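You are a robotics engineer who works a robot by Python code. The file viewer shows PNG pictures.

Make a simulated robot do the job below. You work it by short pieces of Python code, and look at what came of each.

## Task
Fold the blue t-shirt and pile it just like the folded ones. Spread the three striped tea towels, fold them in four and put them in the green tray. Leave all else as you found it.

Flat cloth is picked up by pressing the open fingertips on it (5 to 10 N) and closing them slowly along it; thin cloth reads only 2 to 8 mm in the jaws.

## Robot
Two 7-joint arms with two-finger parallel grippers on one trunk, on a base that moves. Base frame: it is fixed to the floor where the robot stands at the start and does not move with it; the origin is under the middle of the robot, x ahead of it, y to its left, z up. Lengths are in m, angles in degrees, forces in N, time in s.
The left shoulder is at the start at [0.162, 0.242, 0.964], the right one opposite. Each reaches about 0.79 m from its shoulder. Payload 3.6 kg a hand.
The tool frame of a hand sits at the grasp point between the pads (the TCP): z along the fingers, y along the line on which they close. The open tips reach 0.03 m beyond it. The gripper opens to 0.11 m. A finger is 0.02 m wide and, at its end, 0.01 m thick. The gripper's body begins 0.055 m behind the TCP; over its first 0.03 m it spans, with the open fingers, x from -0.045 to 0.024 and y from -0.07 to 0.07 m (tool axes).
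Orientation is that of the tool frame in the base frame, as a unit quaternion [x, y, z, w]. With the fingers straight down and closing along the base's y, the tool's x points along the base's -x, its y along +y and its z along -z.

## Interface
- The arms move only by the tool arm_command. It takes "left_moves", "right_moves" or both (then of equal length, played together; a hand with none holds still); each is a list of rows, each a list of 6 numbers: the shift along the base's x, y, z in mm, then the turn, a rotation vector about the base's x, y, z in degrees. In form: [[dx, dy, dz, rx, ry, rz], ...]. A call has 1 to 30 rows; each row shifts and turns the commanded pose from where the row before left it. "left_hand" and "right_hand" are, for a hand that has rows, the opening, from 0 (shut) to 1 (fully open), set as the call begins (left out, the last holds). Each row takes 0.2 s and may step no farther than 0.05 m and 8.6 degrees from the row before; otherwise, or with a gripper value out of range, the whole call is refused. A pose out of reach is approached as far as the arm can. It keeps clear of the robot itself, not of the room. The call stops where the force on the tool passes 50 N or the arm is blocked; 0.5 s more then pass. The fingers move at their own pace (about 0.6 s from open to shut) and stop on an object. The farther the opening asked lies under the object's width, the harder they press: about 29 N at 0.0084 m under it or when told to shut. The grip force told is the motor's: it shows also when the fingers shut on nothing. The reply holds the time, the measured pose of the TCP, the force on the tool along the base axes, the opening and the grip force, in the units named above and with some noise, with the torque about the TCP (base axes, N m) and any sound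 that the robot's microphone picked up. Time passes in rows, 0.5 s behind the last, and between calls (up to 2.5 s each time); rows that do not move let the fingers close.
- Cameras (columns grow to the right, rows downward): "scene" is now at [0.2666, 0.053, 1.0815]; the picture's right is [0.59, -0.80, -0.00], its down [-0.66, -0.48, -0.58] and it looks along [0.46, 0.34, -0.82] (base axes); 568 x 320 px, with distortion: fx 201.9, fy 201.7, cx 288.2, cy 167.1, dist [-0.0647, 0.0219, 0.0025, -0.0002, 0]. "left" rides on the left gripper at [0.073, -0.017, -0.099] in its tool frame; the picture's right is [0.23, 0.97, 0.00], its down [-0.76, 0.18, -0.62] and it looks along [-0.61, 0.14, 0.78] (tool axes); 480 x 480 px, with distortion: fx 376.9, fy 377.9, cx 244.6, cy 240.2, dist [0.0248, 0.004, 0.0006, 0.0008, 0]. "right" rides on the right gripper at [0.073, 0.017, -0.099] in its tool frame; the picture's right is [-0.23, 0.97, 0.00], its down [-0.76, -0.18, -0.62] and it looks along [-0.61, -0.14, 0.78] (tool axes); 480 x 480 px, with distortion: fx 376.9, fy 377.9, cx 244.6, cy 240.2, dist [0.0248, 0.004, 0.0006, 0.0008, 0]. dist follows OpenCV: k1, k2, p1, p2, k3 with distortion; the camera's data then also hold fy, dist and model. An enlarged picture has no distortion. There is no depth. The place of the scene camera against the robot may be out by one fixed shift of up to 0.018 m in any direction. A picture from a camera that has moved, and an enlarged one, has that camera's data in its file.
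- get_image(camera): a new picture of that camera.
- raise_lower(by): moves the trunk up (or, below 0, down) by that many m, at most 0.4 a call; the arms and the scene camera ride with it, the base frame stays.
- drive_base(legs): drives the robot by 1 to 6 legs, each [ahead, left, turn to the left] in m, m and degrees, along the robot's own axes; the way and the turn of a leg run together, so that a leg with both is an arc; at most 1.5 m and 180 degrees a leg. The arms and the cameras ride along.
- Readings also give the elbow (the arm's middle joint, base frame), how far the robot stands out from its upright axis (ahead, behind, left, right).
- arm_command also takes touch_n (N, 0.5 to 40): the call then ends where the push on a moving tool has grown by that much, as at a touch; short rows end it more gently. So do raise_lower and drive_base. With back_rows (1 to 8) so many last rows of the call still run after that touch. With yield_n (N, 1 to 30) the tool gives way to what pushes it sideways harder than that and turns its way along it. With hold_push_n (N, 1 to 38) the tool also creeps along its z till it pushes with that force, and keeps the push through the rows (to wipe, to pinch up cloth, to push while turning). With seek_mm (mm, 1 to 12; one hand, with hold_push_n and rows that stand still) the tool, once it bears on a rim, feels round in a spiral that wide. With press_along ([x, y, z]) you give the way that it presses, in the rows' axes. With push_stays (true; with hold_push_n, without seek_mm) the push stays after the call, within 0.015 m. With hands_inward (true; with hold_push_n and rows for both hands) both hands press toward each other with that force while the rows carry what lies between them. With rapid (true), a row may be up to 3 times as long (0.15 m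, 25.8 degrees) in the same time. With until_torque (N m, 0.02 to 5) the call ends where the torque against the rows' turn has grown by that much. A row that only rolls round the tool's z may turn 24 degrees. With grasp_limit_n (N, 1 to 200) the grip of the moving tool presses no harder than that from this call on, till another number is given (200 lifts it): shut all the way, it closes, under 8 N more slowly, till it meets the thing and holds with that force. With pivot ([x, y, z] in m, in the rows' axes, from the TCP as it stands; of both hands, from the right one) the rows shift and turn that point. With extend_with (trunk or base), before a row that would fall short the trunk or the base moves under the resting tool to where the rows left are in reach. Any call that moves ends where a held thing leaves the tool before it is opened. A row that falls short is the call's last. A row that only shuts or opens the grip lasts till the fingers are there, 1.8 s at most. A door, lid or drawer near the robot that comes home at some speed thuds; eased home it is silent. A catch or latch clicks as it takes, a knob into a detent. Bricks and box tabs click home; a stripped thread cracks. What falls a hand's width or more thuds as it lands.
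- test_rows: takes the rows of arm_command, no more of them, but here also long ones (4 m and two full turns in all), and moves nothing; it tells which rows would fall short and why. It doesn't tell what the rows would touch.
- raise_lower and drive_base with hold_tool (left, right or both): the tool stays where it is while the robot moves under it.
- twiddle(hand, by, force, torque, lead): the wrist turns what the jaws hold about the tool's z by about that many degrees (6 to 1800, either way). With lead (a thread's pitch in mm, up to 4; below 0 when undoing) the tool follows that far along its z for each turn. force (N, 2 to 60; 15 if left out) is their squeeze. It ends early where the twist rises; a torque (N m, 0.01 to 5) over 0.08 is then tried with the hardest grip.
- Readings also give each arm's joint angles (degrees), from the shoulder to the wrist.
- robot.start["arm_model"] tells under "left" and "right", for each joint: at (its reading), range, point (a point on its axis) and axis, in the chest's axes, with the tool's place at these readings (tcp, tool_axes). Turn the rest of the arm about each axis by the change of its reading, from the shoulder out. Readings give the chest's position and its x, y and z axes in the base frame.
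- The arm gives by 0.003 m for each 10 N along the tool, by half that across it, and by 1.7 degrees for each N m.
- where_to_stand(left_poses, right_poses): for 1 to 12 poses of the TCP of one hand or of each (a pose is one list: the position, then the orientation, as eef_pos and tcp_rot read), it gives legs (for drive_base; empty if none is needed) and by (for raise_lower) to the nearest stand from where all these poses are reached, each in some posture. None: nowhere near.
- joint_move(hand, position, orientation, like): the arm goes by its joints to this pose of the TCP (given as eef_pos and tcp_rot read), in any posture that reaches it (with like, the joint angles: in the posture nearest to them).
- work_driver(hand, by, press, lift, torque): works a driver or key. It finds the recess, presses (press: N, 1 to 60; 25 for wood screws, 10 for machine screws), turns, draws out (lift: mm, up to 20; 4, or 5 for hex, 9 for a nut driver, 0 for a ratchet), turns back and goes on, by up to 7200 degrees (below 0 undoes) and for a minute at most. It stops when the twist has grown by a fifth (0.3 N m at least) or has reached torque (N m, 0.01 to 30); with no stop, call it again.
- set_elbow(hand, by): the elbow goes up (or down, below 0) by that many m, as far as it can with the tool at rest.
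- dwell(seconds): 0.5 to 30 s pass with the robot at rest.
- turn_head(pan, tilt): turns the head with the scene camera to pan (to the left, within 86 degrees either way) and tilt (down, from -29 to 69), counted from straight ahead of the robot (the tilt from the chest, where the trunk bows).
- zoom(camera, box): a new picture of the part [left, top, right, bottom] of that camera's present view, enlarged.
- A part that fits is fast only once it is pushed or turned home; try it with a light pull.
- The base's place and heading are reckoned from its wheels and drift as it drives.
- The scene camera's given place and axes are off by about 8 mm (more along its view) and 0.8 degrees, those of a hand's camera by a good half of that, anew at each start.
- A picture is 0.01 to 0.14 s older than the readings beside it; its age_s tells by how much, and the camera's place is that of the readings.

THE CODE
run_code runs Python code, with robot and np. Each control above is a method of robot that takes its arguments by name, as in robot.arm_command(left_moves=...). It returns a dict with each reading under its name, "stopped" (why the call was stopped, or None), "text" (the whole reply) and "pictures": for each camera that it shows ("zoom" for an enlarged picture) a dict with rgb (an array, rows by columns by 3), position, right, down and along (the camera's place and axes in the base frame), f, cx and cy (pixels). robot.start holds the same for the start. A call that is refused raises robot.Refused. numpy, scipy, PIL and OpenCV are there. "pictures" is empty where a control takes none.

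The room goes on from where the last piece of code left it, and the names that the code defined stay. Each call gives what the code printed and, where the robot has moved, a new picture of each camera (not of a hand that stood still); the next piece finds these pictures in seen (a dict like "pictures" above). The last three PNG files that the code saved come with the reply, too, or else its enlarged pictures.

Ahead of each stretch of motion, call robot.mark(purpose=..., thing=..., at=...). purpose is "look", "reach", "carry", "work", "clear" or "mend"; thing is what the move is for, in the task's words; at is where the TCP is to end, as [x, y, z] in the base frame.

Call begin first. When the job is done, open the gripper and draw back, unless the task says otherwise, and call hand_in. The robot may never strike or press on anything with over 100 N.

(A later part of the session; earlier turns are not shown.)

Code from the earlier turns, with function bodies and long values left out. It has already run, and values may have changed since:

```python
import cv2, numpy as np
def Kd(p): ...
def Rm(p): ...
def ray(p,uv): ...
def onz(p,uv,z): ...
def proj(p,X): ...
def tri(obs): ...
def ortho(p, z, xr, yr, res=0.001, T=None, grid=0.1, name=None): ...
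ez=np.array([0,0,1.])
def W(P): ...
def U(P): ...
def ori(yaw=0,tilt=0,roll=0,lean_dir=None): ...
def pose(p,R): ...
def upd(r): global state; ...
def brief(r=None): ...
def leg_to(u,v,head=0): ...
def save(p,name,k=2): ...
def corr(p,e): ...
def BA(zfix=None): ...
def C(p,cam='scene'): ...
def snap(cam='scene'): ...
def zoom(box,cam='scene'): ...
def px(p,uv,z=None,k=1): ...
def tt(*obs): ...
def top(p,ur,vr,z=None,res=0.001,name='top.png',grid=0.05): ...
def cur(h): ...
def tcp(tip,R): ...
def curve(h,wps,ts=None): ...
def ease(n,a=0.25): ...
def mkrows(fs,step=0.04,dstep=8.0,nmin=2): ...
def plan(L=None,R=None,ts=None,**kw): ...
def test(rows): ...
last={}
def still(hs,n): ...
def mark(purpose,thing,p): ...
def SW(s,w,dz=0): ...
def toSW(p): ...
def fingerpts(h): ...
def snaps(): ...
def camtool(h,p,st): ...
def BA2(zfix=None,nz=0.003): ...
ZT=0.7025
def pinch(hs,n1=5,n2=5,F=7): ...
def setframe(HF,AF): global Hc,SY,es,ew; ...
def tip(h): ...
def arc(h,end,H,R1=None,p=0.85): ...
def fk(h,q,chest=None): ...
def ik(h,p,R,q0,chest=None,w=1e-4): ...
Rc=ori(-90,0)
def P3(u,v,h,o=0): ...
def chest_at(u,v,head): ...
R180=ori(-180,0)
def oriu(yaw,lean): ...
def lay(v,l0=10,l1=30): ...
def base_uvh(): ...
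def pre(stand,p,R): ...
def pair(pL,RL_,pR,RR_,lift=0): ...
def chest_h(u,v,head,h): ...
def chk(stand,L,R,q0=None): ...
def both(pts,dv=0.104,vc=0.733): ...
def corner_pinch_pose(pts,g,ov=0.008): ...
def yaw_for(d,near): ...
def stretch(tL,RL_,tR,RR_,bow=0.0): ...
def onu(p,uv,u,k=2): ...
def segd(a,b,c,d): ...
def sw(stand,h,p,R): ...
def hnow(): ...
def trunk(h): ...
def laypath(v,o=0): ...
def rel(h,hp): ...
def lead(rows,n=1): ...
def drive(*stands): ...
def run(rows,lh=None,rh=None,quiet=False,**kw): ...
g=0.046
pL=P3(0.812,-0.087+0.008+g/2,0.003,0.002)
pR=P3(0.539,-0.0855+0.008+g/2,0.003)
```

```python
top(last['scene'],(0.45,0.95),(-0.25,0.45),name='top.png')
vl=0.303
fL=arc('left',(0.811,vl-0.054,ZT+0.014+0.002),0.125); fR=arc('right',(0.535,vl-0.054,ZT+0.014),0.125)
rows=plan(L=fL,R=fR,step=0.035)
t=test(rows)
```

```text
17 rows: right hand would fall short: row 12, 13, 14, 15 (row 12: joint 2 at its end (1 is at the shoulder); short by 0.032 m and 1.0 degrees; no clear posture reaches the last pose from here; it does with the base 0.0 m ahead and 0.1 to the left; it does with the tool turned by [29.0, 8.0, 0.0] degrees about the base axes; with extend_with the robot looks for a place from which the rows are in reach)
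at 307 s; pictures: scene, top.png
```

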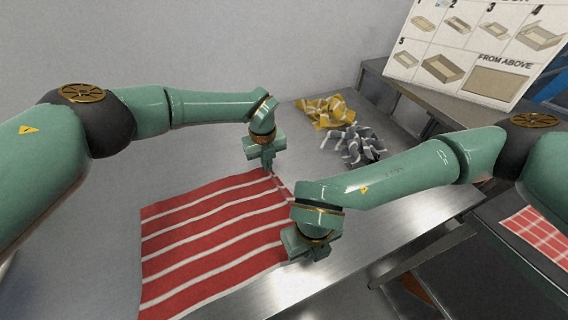

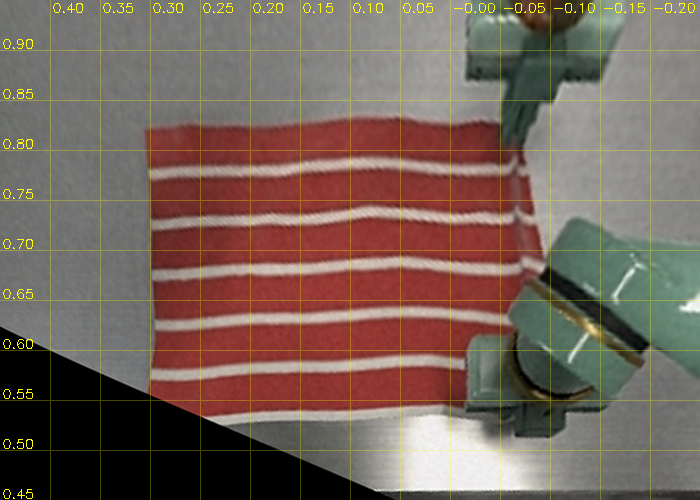

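```python
part=lambda f,a,b:(lambda t:f(a+(b-a)*t))
rows=plan(L=part(fL,0,0.64),R=part(fR,0,0.64),step=0.035)
print(fL(0.64)[0],fR(0.64)[0])
t=test(rows)
ST2=(0.185,0.19,0)
chk((0.185,0.19,0,0.09),[fL(0.64),fL(1)],[fR(0.64),fR(1),(P3(0.535,0.32,0.01),R180)])
def drive(stand,**kw):
    r=upd(robot.drive_base(legs=[leg_to(*stand)],**kw))
    for c,p in r['pictures'].items(): last[c]=C(p,c)
    print('drive',np.round(base_uvh(),3),r['stopped']);return r
if 'short' not in t:
    mark('work','red striped tea towel',fL(1)[0])
    run(rows,quiet=True)
    drive(ST2,hold_tool='both'); brief(); snaps()
    top(last['scene'],(0.45,0.95),(-0.15,0.55),name='top.png')
```

```text
[0.8112 0.1568 0.8573] [0.5359 0.1573 0.8551]
11 rows: every row is in reach
(0.185, 0.19, 0, 0.09) l [0.81 0.16 0.86] [ 114.   -8. -111.   46.  -98.   95.   22.] err 0.0000 elbow [0.61 0.36 1.09]
(0.185, 0.19, 0, 0.09) l [0.81 0.25 0.75] [ 105.    7. -113.   60. -103.   82.   28.] err 0.0000 elbow [0.62 0.44 1.04]
(0.185, 0.19, 0, 0.09) r [0.54 0.16 0.86] [ 105.   18.  -92.  129. -127.  108.   77.] err 0.0000 elbow [ 0.61 -0.12  1.05]
(0.185, 0.19, 0, 0.09) r [0.53 0.25 0.75] [  93.    1. -102.  109. -138.  100.   80.] err 0.0000 elbow [ 0.61 -0.03  0.98]
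(0.185, 0.19, 0, 0.09) r [0.54 0.32 0.74] [  92.  -12. -101.   93. -136.  100.   77.] err 0.0000 elbow [0.59 0.04 0.97]
drive [ 0.19   0.185 -0.6  ] None
t 313.3 stopped=None
 l tcp [0.8119 0.1564 0.8534] tip [0.8118 0.1564 0.8234] z [-0.  0. -1.] y [ 0. -1. -0.] F [0.2 0.2 0.1] gap 0.0023 gf 29.4
    q [114.3, -6.3, -111.3, 49.3, -97.5, 94.4, 24.1] elbow [0.616 0.366 1.09 ]
 r tcp [0.5374 0.1562 0.8524] tip [0.5374 0.1565 0.8224] z [ 0.    0.01 -1.  ] y [-0.   -1.   -0.01] F [ 0.6  0.6 -0.1] gap 0.0023 gf 28.8
    q [104.8, 17.7, -91.8, 129.2, -127.3, 107.8, 76.8] elbow [ 0.613 -0.125  1.049]
 base uv [0.1902 0.1854] head -0.6 trunk [-0.176, 0.587] chest [0.291 0.187 1.063]
at 313 s; pictures: scene, right, left, top.png
```

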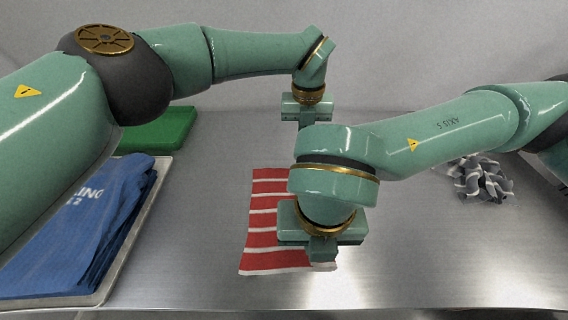

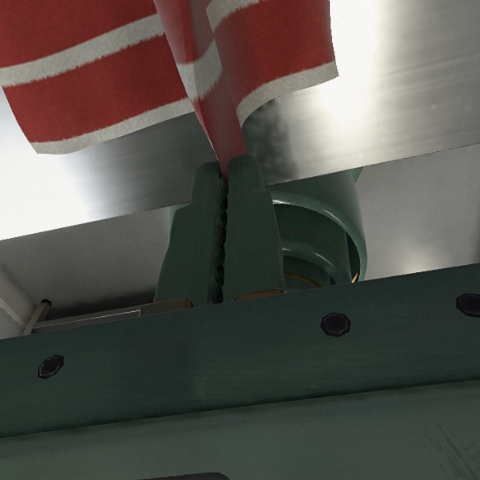

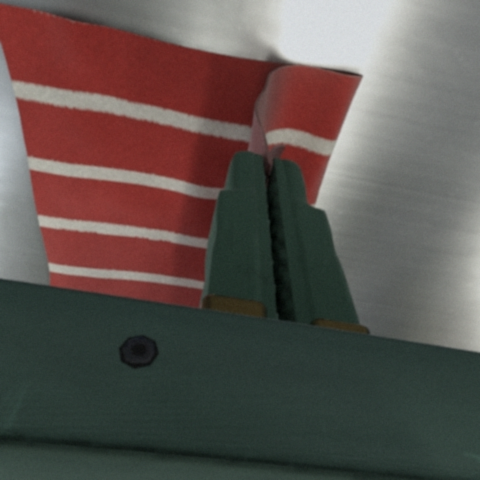

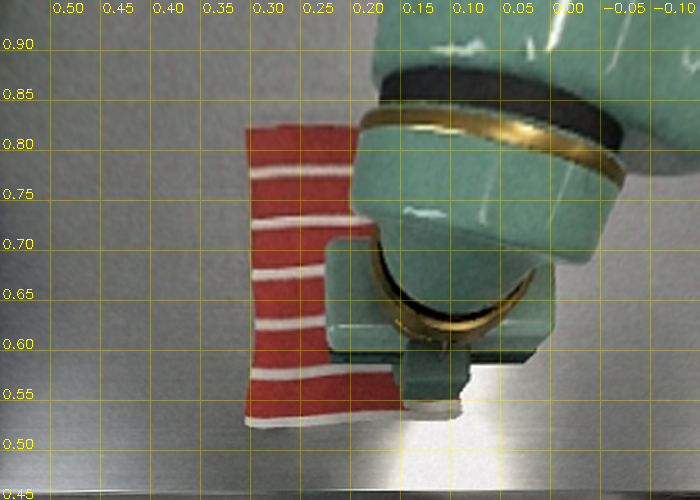

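```python
rows=plan(L=[fL(0.76),fL(0.88),fL(1)],R=[fR(0.76),fR(0.88),fR(1)],step=0.03)
t=test(rows)
if 'short' not in t:
    run(rows); snaps()
    top(last['right'],(0.46,0.66),(0.15,0.35),res=0.0003,name='tr.png',grid=0.02)
    top(last['left'],(0.70,0.90),(0.15,0.35),res=0.0003,name='tl.png',grid=0.02)
    top(last['scene'],(0.45,0.95),(-0.15,0.55),name='top.png')
```

```text
7 rows: every row is in reach
t 317.8 stopped=None
 l tcp [0.8104 0.2499 0.7487] tip [0.8105 0.2497 0.7187] z [ 0. -0. -1.] y [ 0. -1.  0.] F [ 0.1 -0.1  0.4] gap 0.0023 gf 28.7
    q [105.3, 8.8, -113.9, 62.8, -102.2, 80.5, 29.8] elbow [0.623 0.448 1.041]
 r tcp [0.5344 0.2495 0.7464] tip [0.5346 0.2496 0.7164] z [ 0.01  0.   -1.  ] y [-0. -1. -0.] F [ 0.6  0.3 -0.1] gap 0.0023 gf 28.7
    q [93.2, -0.3, -102.5, 109.1, -137.7, 99.5, 81.0] elbow [ 0.61  -0.027  0.981]
 base uv [0.1902 0.1854] head -0.6 trunk [-0.176, 0.587] chest [0.29  0.187 1.063]
at 318 s; pictures: scene, right, left, tr.png, tl.png, top.png
```

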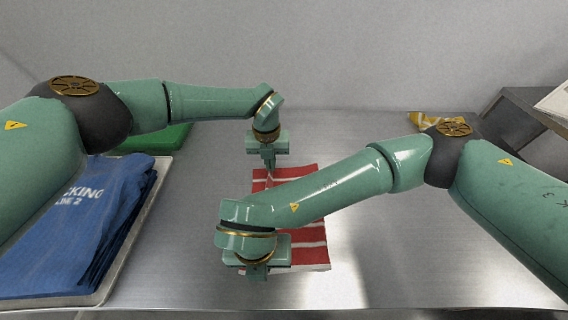

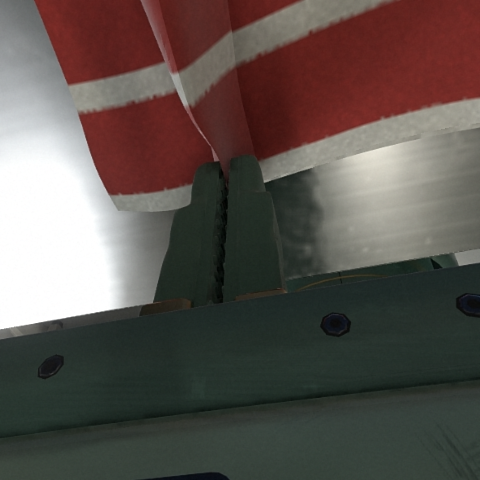

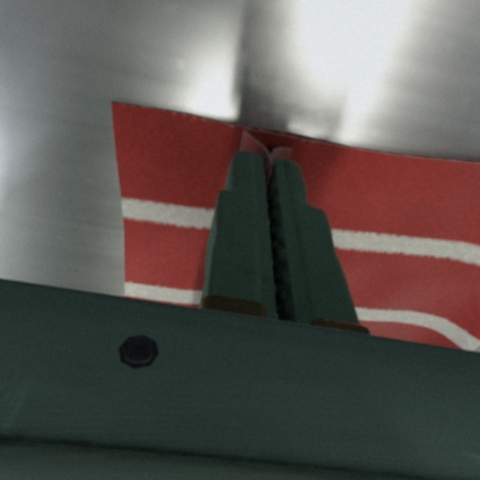

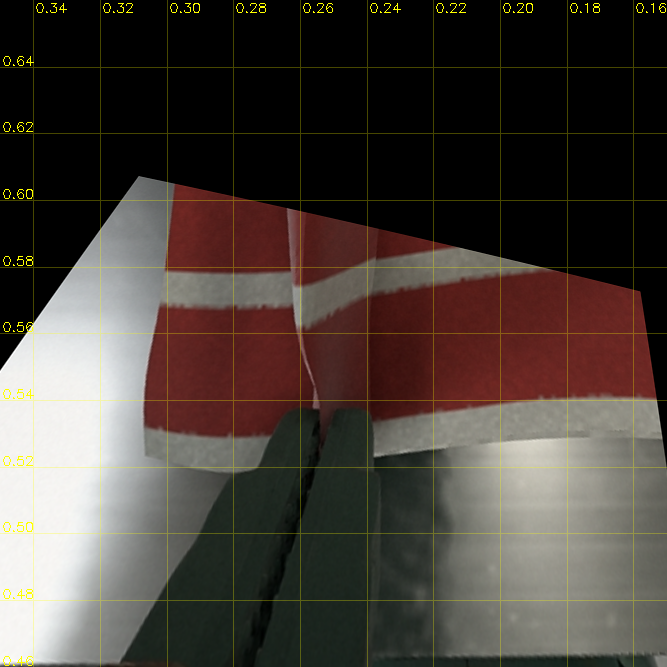

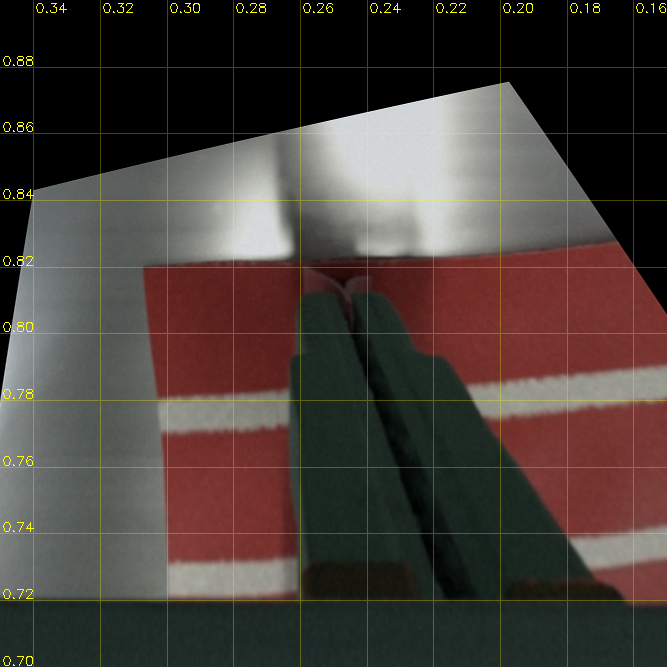

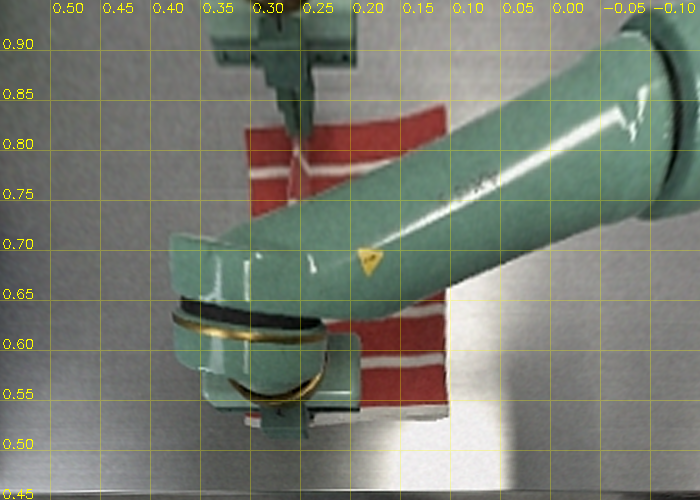

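```python
hL=(P3(0.795,0.292,0.08),Rc); hR=(P3(0.80,0.115,0.08),Rc)
rows=plan(L=[(P3(0.811,0.262,0.011,0.002),R180),(P3(0.811,0.322,0.010,0.002),R180),(P3(0.811,0.335,0.05),R180),(P3(0.80,0.32,0.085),ori(-135)),hL],
          R=[(P3(0.535,0.262,0.011),R180),(P3(0.535,0.322,0.010),R180),(P3(0.545,0.325,0.05),R180),(P3(0.64,0.17,0.09),ori(-135)),hR],ts=[0.08,0.3,0.42,0.72,1.0],step=0.04)
t=test(rows)
if 'short' not in t:
    mark('clear','red striped tea towel',hL[0])
    run(lead(rows),lh=0.36,rh=0.36); snaps()
    top(last['scene'],(0.45,0.95),(-0.15,0.55),name='top.png')
```

```text
25 rows: every row is in reach
t 323.6 stopped=None
 l tcp [0.7953 0.2917 0.8123] tip [0.7954 0.2917 0.7823] z [ 0.  0. -1.] y [ 1. -0.  0.] F [0.  0.  0.3] gap 0.0395 gf 0.0
    q [110.9, 19.9, -107.9, 77.3, -108.5, 89.5, 119.6] elbow [0.614 0.507 1.073]
 r tcp [0.8007 0.1147 0.8122] tip [0.8006 0.1146 0.7822] z [-0. -0. -1.] y [ 1. -0. -0.] F [ 0.7  0.6 -0.2] gap 0.0395 gf 0.1
    q [110.8, 12.5, -108.8, 70.2, -105.7, 89.6, -61.3] elbow [ 0.618 -0.098  1.073]
 base uv [0.1902 0.1854] head -0.6 trunk [-0.176, 0.587] chest [0.291 0.187 1.063]
at 324 s; pictures: scene, right, left, top.png
```

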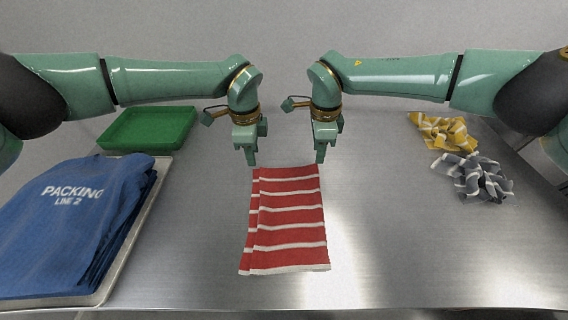

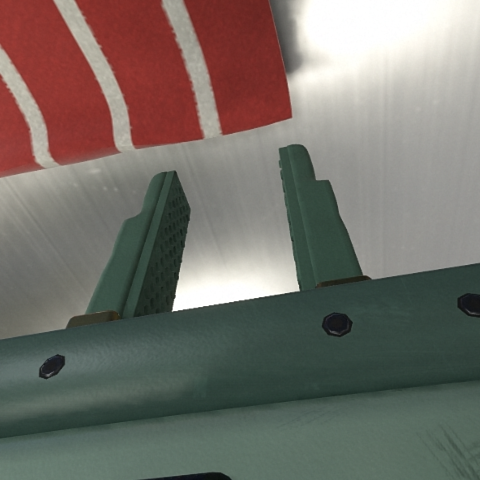

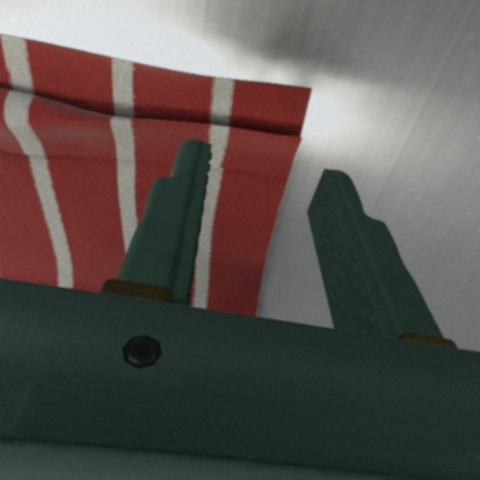

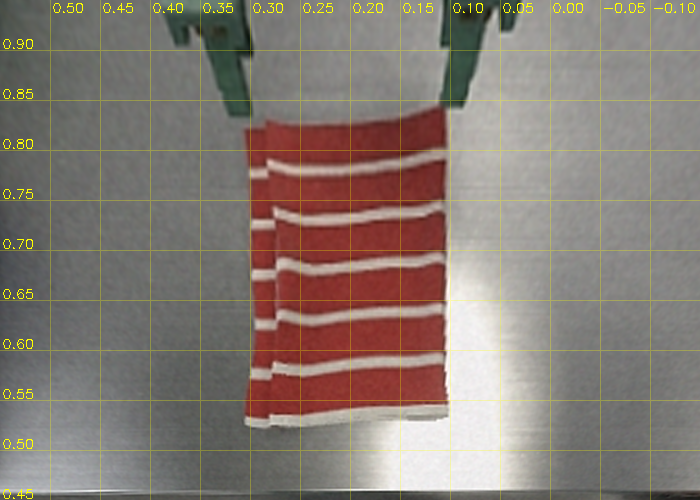

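```python
ZL=zoom([130,30,330,230],'left'); save(ZL,'ZL.png',2)
ZC=zoom([205,150,365,285],'scene'); save(ZC,'ZC.png',2)
ZD=zoom([230,240,300,280],'scene'); save(ZD,'ZD.png',2)
```

```text
at 324 s; pictures: ZL.png, ZC.png, ZD.png
```

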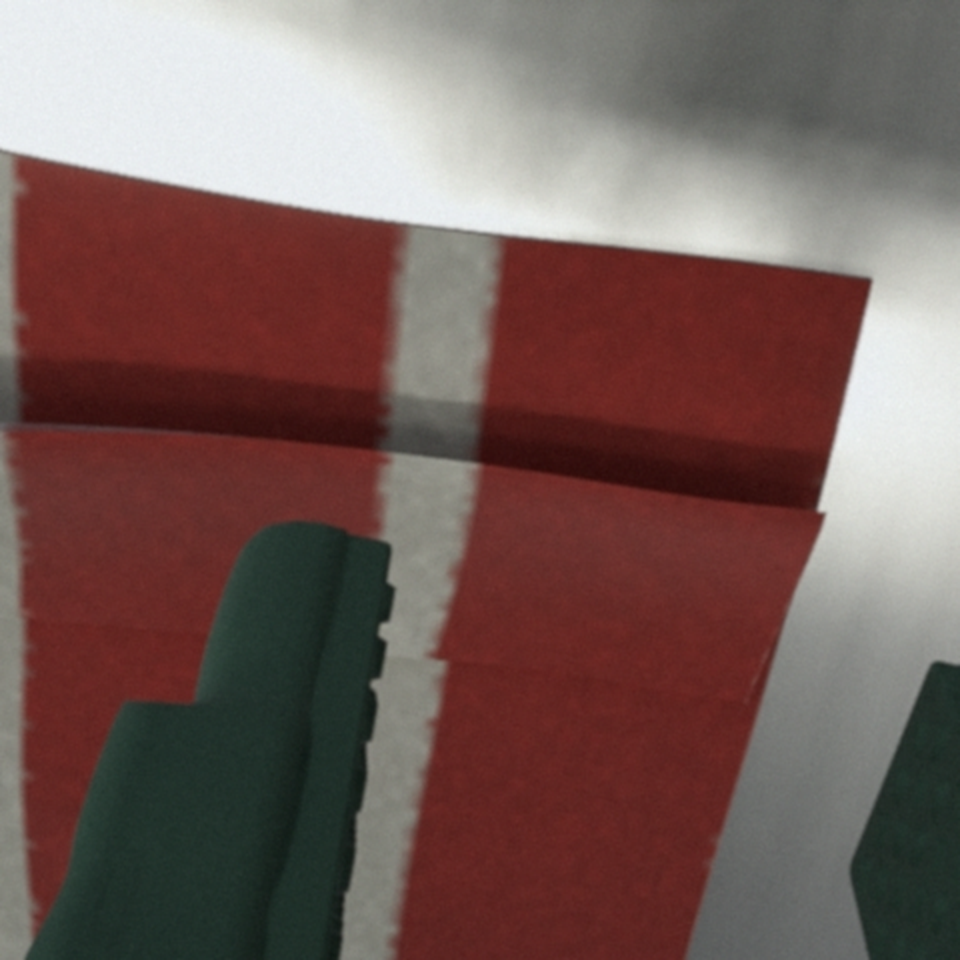

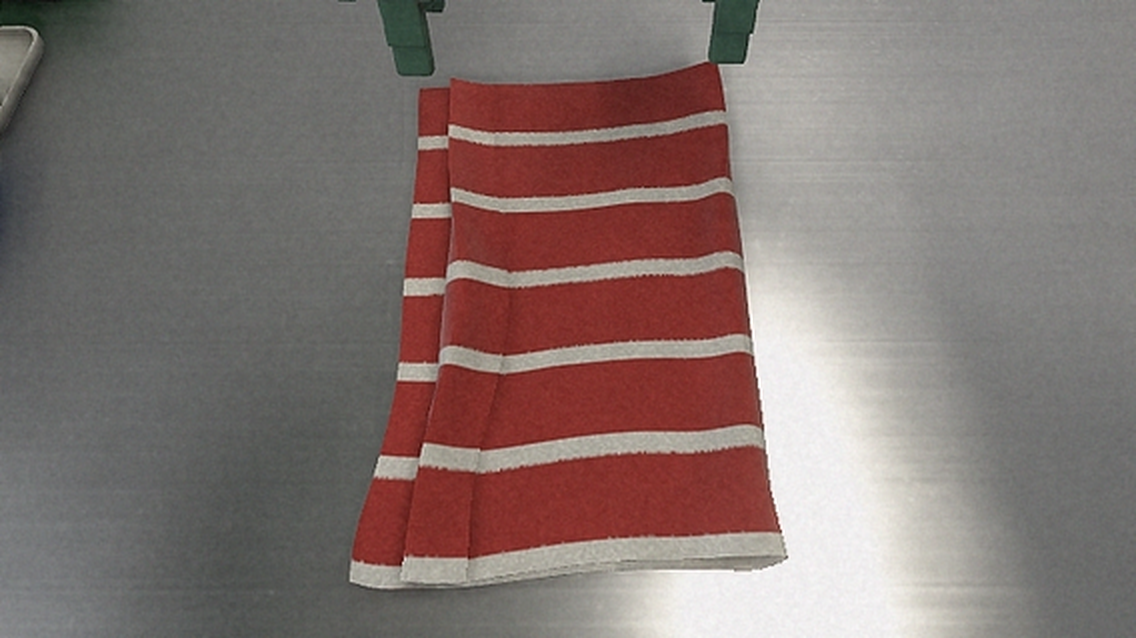

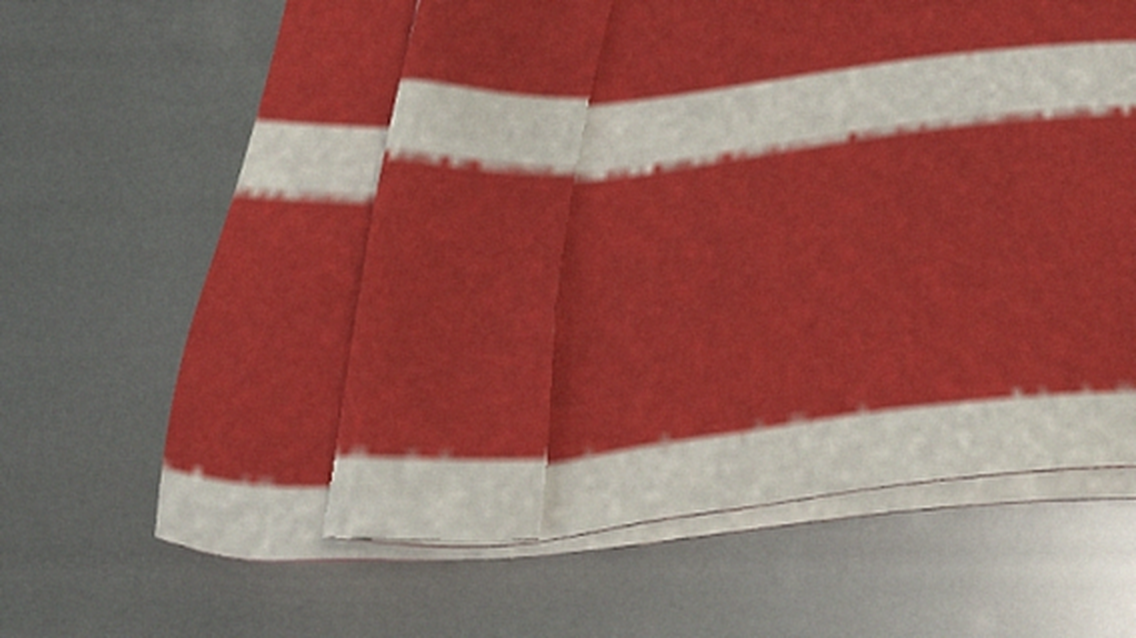

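```python
ZR=zoom([200,40,340,180],'right'); save(ZR,'ZR.png',2)
ZE=zoom([290,245,350,279],'scene'); save(ZE,'ZE.png',2)
print('far fold',tt((last['right'],(291,118),1),(ZC,(718,63),2)))
print('s1',tt((last['right'],(212,136),1),(ZC,(726,117),2)),'s2',tt((last['right'],(124,151),1),(ZC,(733,185),2)))
print('near fold',px(ZC,(787,556),ZT+0.008,2))
print('strip',px(ZD,(325,538),ZT+0.005,2),px(ZD,(540,540),ZT+0.004,2),px(ZD,(157,536),ZT+0.001,2))
print('hinge far',tt((ZL,(824,513),2),(ZC,(452,78),2)),'free',tt((ZL,(748,700),2),(ZC,(492,84),2)))
```

```text
far fold (array([0.829 , 0.1074, 0.7171]), array([0.001, 0.001]))
s1 (array([0.7852, 0.1064, 0.7155]), array([0.0011, 0.0011])) s2 (array([0.734 , 0.1079, 0.7153]), array([0.0017, 0.0017]))
near fold [0.5334 0.1016 0.7105]
strip [0.5236 0.2792 0.7075] [0.5235 0.2496 0.7065] [0.5248 0.3033 0.7035]
hinge far (array([0.8224, 0.2827, 0.7099]), array([0.0008, 0.0008])) free (array([0.8217, 0.2563, 0.705 ]), array([0.0004, 0.0004]))
at 324 s; pictures: ZR.png, ZE.png
```

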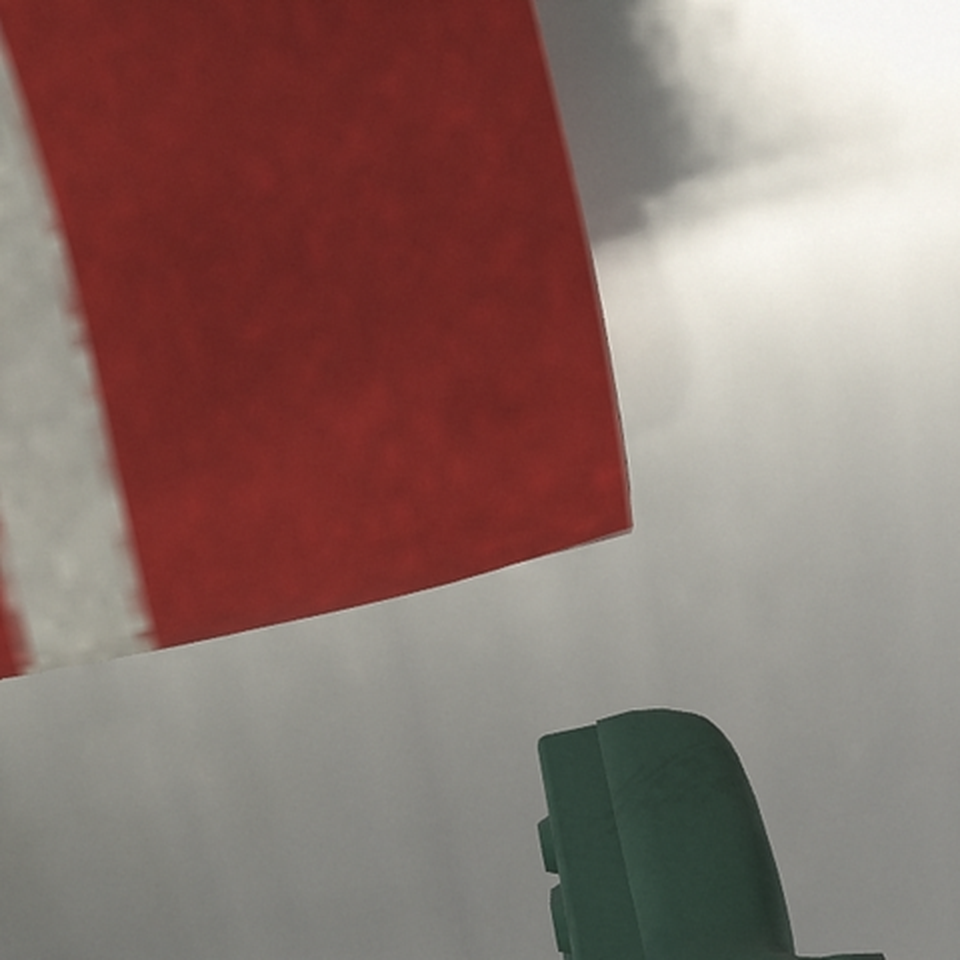

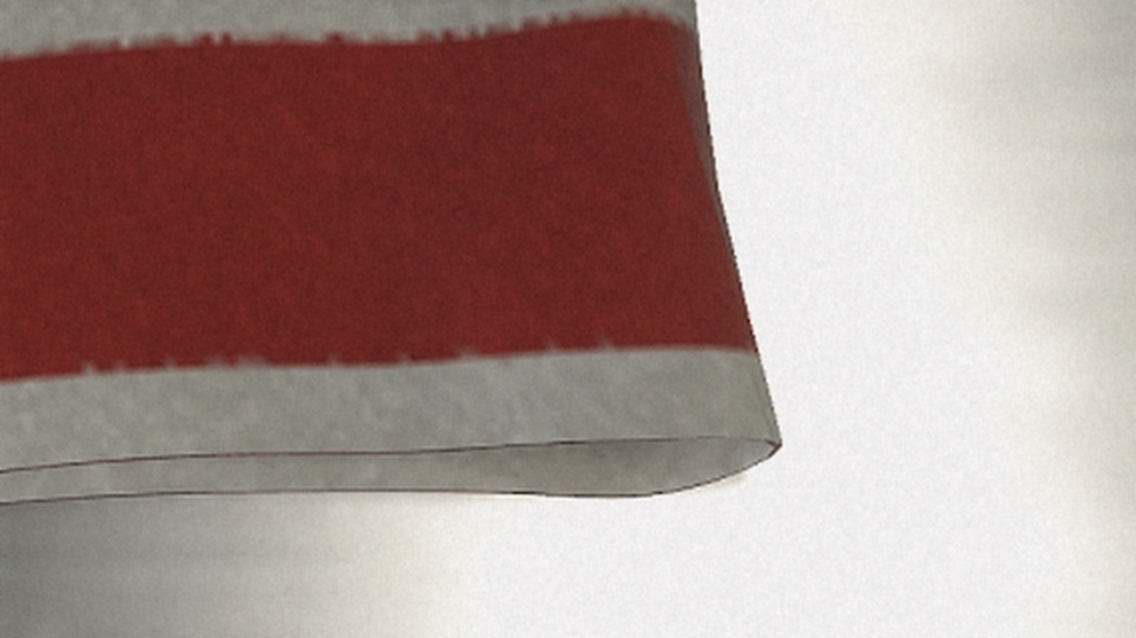

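```python
g=0.04
pR=P3(0.816,0.107-0.007+g/2,0.005); pL=P3(0.543,0.104-0.007+g/2,0.005,0.002)
rows=plan(L=[(pL+np.array([0.03,0.02,0.06]),ori(-170)),(pL+0.03*ez,R180),(pL,R180)],R=[(pR+0.06*ez,ori(-170)),(pR+0.03*ez,R180),(pR,R180)],ts=[0.66,0.82,1.0],step=0.04)
t=test(rows)
chk((0.19,0.185,-0.6,0.09),[(pL,R180),(P3(0.543,0.2,0.23),R180),(P3(0.543,0.0,0.01),R180)],[(pR,R180),(P3(0.816,0.2,0.23),R180),(P3(0.816,0.0,0.01),R180)])
if 'short' not in t:
    mark('mend','red striped tea towel',pR)
    run(rows,lh=g/0.11,rh=g/0.11); snaps()
    top(last['left'],(0.48,0.62),(0.05,0.19),res=0.0002,name='tl.png',grid=0.01,z=ZT+0.01)
    top(last['right'],(0.74,0.88),(0.05,0.19),res=0.0002,name='tr.png',grid=0.01,z=ZT+0.01)
```

```text
19 rows: every row is in reach
(0.19, 0.185, -0.6, 0.09) l [0.54 0.12 0.74] [ 108.   -5. -115.  107. -118.   78.   92.] err 0.0000 elbow [0.62 0.37 1.05]
(0.19, 0.185, -0.6, 0.09) l [0.54 0.2  0.96] [131.  17. -92. 124. -97.  97.  76.] err 0.0000 elbow [0.59 0.48 1.19]
(0.19, 0.185, -0.6, 0.09) l [0.54 0.   0.74] [  99.  -23. -108.   79. -120.   88.   79.] err 0.0000 elbow [0.58 0.27 1.01]
(0.19, 0.185, -0.6, 0.09) r [0.82 0.12 0.74] [  98.    8. -102.   58. -116.   88.   25.] err 0.0000 elbow [ 0.62 -0.08  1.01]
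(0.19, 0.185, -0.6, 0.09) r [0.82 0.2  0.96] [ 121.   -6. -100.   44. -109.  113.   12.] err 0.0000 elbow [0.61 0.   1.13]
(0.19, 0.185, -0.6, 0.09) r [0.82 0.   0.74] [ 100.   26. -102.   70. -116.   87.   19.] err 0.0000 elbow [ 0.6  -0.17  1.02]
t 327.8 stopped=None
 l tcp [0.5431 0.116  0.7396] tip [0.543  0.1162 0.7096] z [-0.  0. -1.] y [-0. -1. -0.] F [0.2 0.2 0.4] gap 0.0395 gf 0.0
    q [107.5, -6.1, -114.8, 105.5, -117.5, 77.8, 90.7] elbow [0.619 0.367 1.052]
 r tcp [0.8157 0.1195 0.7369] tip [0.8157 0.1194 0.7069] z [-0.   -0.01 -1.  ] y [ 0.   -1.    0.01] F [ 0.6  0.6 -0.3] gap 0.0395 gf 0.1
    q [99.0, 8.1, -104.5, 58.2, -113.6, 87.1, 24.8] elbow [ 0.617 -0.074  1.011]
 base uv [0.1902 0.1854] head -0.6 trunk [-0.176, 0.587] chest [0.291 0.187 1.063]
at 328 s; pictures: scene, right, left, tl.png, tr.png
```

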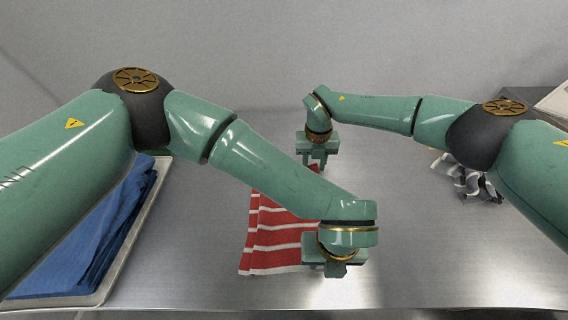

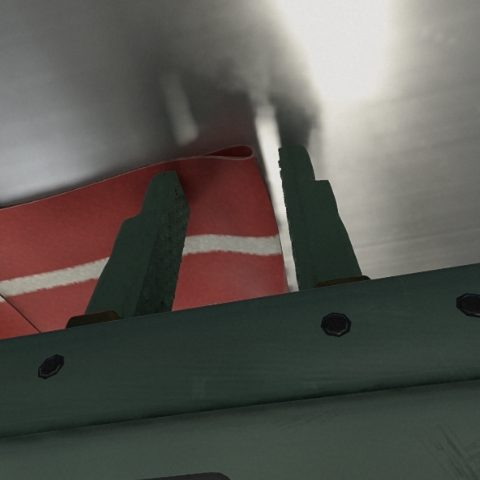

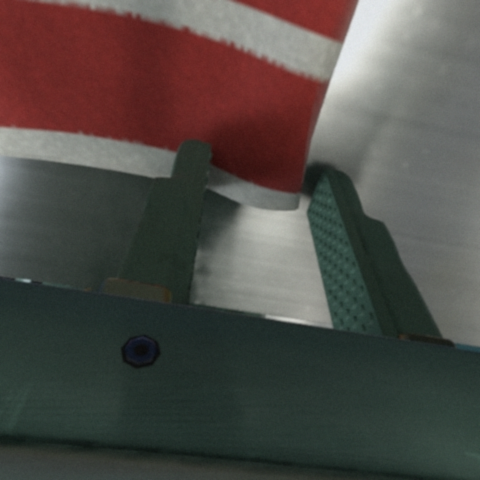

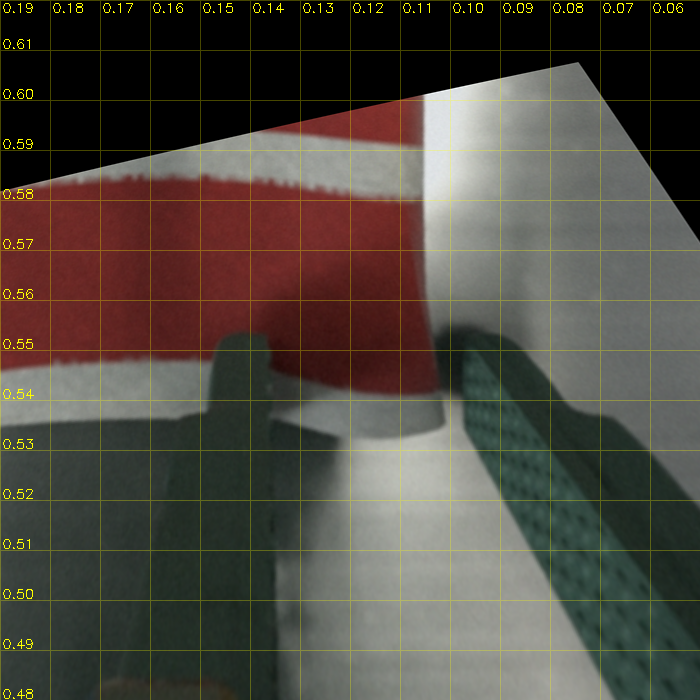

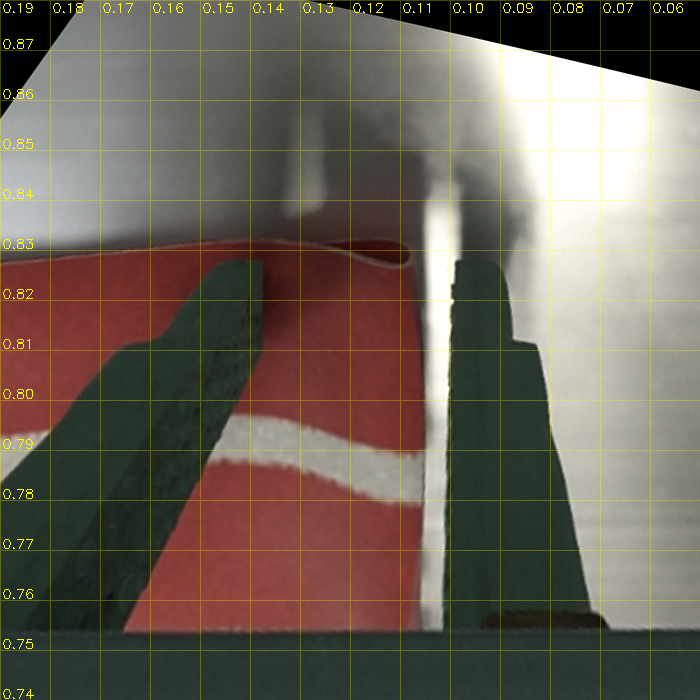

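```python
pinch(['left','right'],4,4); snaps()
```

```text
push [([0.8, 0.6, 5.5], 0.7338), ([1.5, 0.3, 6.9], 0.7327)]
t 330.5 stopped=None
 l tcp [0.5425 0.1159 0.7341] tip [0.5425 0.116  0.7041] z [-0.  0. -1.] y [-0.01 -1.   -0.  ] F [ 0.6 -1.2  6.8] gap 0.0114 gf 21.8
    q [106.8, -6.2, -115.4, 105.0, -118.2, 77.3, 90.9] elbow [0.617 0.366 1.048]
 r tcp [0.8151 0.1198 0.7329] tip [0.8153 0.1198 0.7029] z [ 0.01 -0.   -1.  ] y [-0.01 -1.    0.  ] F [0.8 1.2 6.4] gap 0.0114 gf 22.5
    q [98.4, 8.2, -104.4, 58.4, -114.0, 86.2, 25.9] elbow [ 0.616 -0.073  1.008]
 base uv [0.1902 0.1854] head -0.6 trunk [-0.176, 0.587] chest [0.29  0.187 1.063]
at 331 s; pictures: scene, right, left
```

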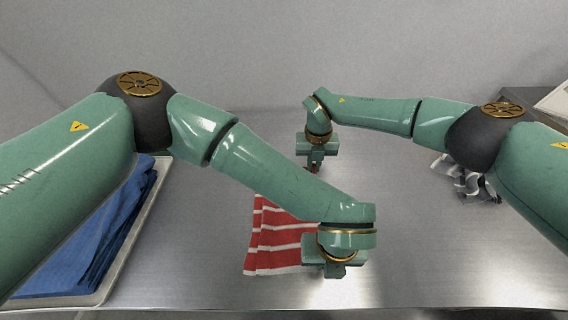

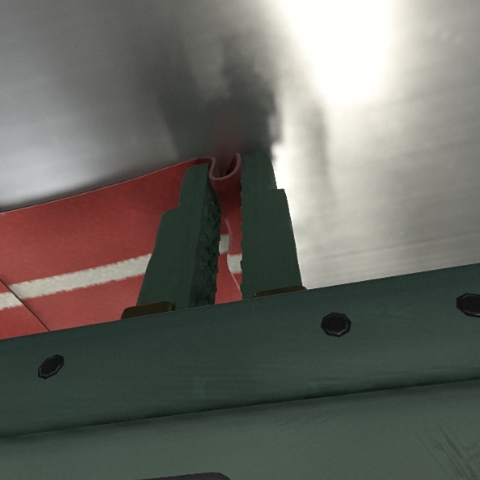

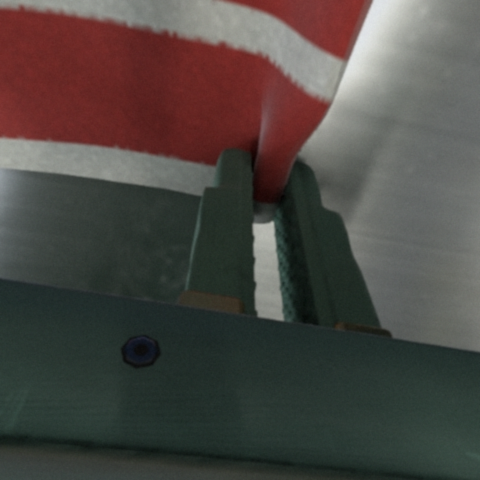

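```python
mark('mend','red striped tea towel',P3(0.816,0.19,0.215))
rows=plan(L=[(P3(0.543,0.122,0.05),R180),(P3(0.543,0.19,0.215),R180)],R=[(P3(0.816,0.125,0.05),R180),(P3(0.816,0.19,0.215),R180)],step=0.035)
t=test(rows)
if 'short' not in t:
    run(rows,lh=0,rh=0); snaps()
    ZC=zoom([190,120,400,290],'scene'); save(ZC,'ZC.png',2)
```

```text
9 rows: every row is in reach
t 332.9 stopped=None
 l tcp [0.5431 0.1912 0.9456] tip [0.543  0.1911 0.9156] z [-0. -0. -1.] y [ 0. -1.  0.] F [ 0.1 -0.  -0.1] gap 0.0112 gf 20.9
    q [130.1, 13.8, -94.5, 122.3, -97.7, 94.4, 77.8] elbow [0.595 0.473 1.18 ]
 r tcp [0.8165 0.1899 0.9438] tip [0.8165 0.1897 0.9138] z [-0.   -0.01 -1.  ] y [ 0.   -1.    0.01] F [ 0.5  0.4 -0.3] gap 0.0112 gf 22.0
    q [120.4, -3.1, -102.5, 48.8, -106.0, 109.4, 14.6] elbow [ 0.609 -0.011  1.127]
 base uv [0.1902 0.1854] head -0.6 trunk [-0.176, 0.587] chest [0.291 0.187 1.063]
at 333 s; pictures: scene, right, left, ZC.png
```

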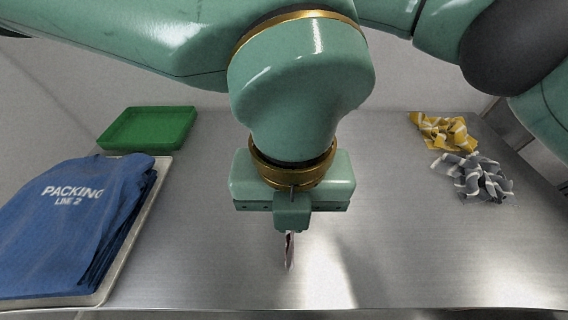

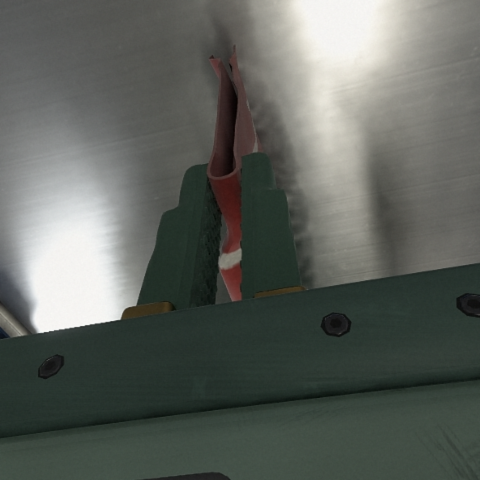

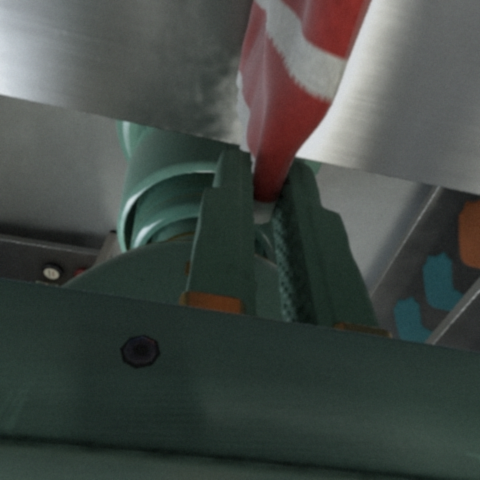

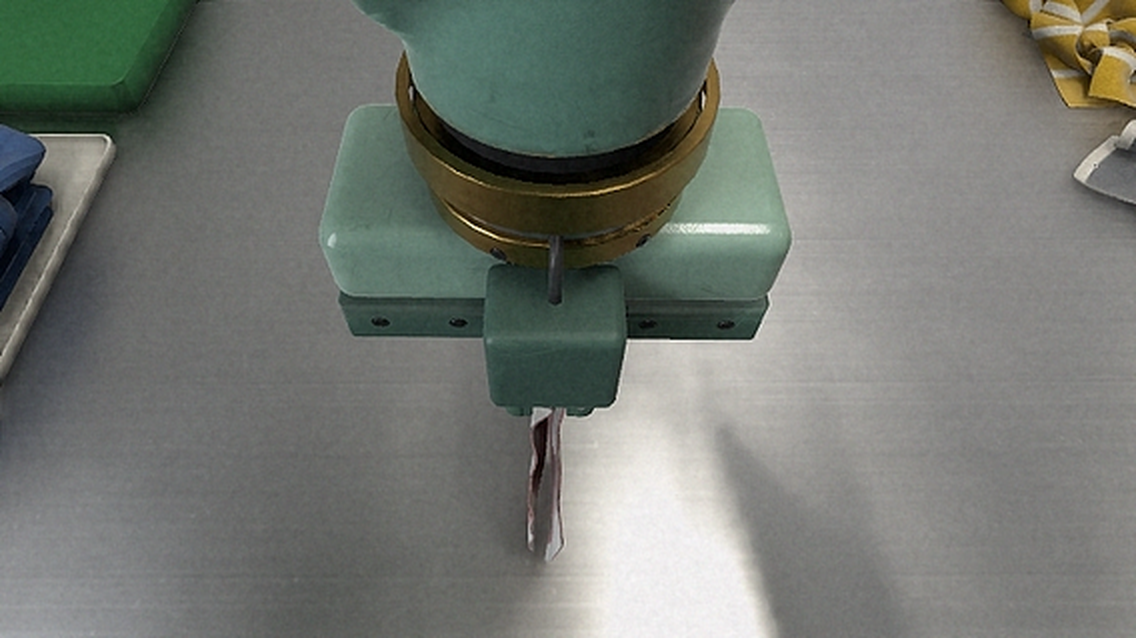

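```python
ZR=zoom([165,30,295,200],'right'); save(ZR,'ZR.png',2)
ZC=zoom([255,228,330,272],'scene'); save(ZC,'ZC.png',2)
ZL=zoom([180,0,400,220],'left'); save(ZL,'ZL.png',2)
```

```text
at 334 s; pictures: ZR.png, ZC.png, ZL.png
```

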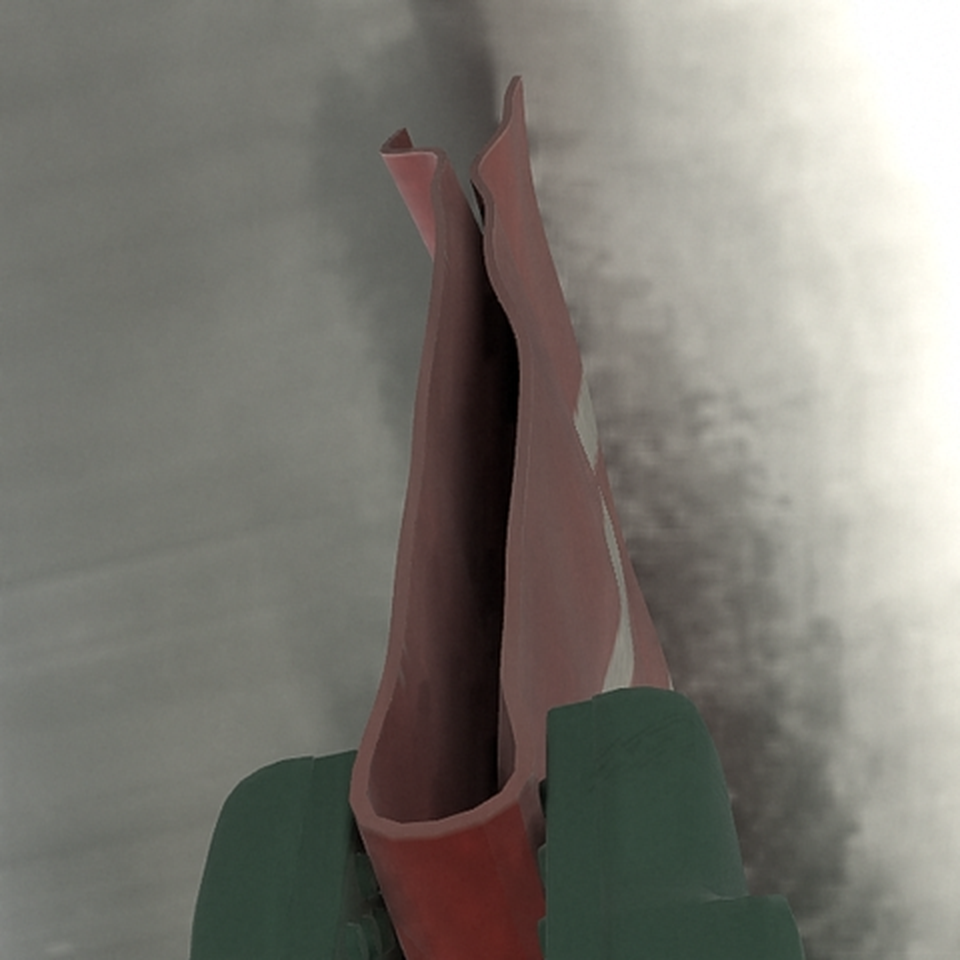

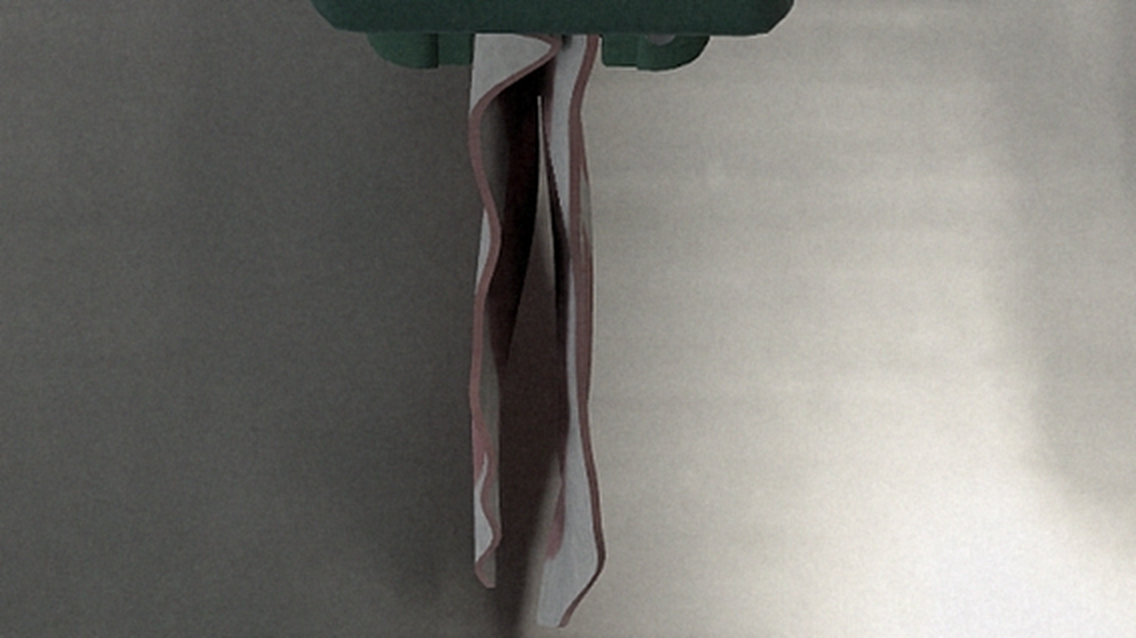

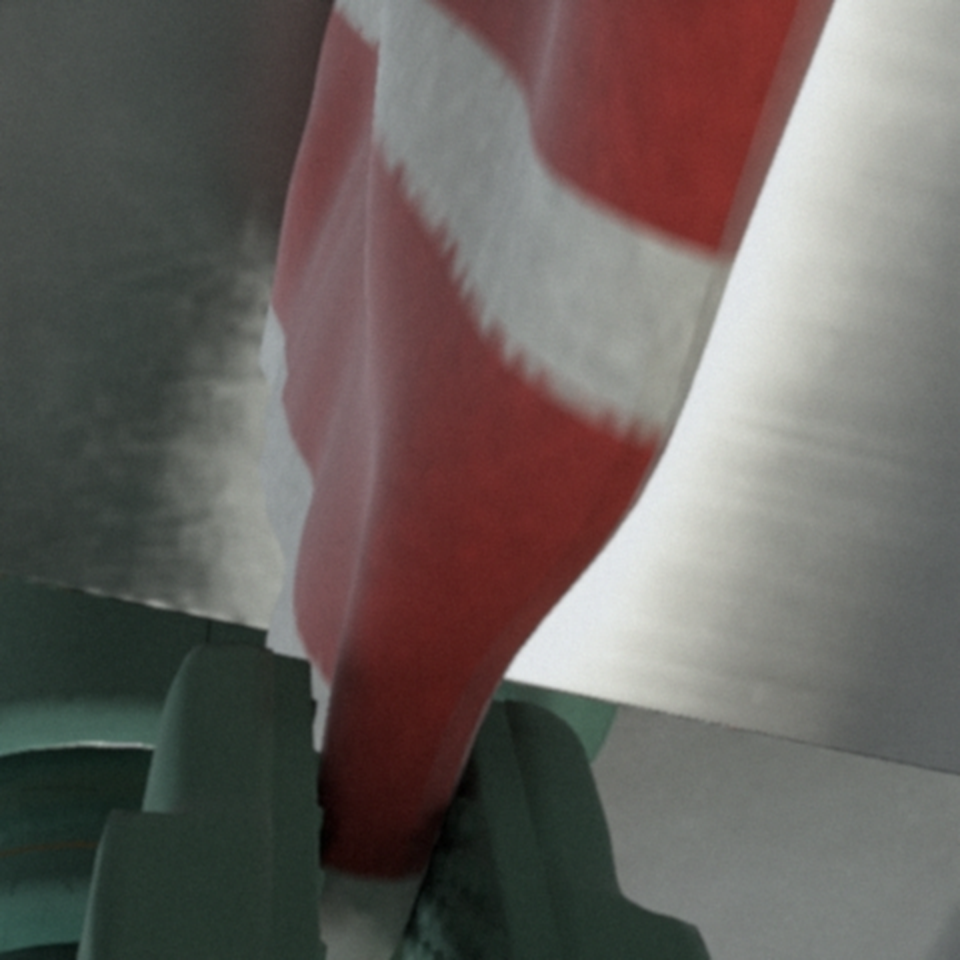

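```python
def lp(u,o): return [(P3(u,0.185,0.185,o),R180),(P3(u,0.05,0.05,o),R180),(P3(u,0.005,0.010,o),R180)]
rows=plan(L=lp(0.543,0.002),R=lp(0.817,0),step=0.028)
t=test(rows)
if 'short' not in t:
    mark('mend','red striped tea towel',P3(0.817,0.005,0.01))
    run(rows); snaps()
    top(last['scene'],(0.45,0.95),(-0.15,0.45),name='top.png')
```

```text
14 rows: every row is in reach
t 337.7 stopped=None
 l tcp [0.5431 0.0048 0.7441] tip [0.5432 0.0049 0.7141] z [ 0.  0. -1.] y [-0. -1. -0.] F [0.5 0.2 0.2] gap 0.0112 gf 20.5
    q [101.1, -23.5, -109.2, 79.7, -116.9, 86.2, 79.5] elbow [0.583 0.277 1.023]
 r tcp [0.8177 0.0057 0.7428] tip [0.8178 0.0058 0.7128] z [ 0.  0. -1.] y [ 0. -1. -0.] F [ 0.6  0.3 -0.1] gap 0.0112 gf 21.9
    q [101.4, 25.1, -106.0, 69.3, -112.3, 84.5, 19.5] elbow [ 0.599 -0.164  1.024]
 base uv [0.1902 0.1854] head -0.6 trunk [-0.176, 0.587] chest [0.291 0.187 1.062]
at 338 s; pictures: scene, right, left, top.png
```

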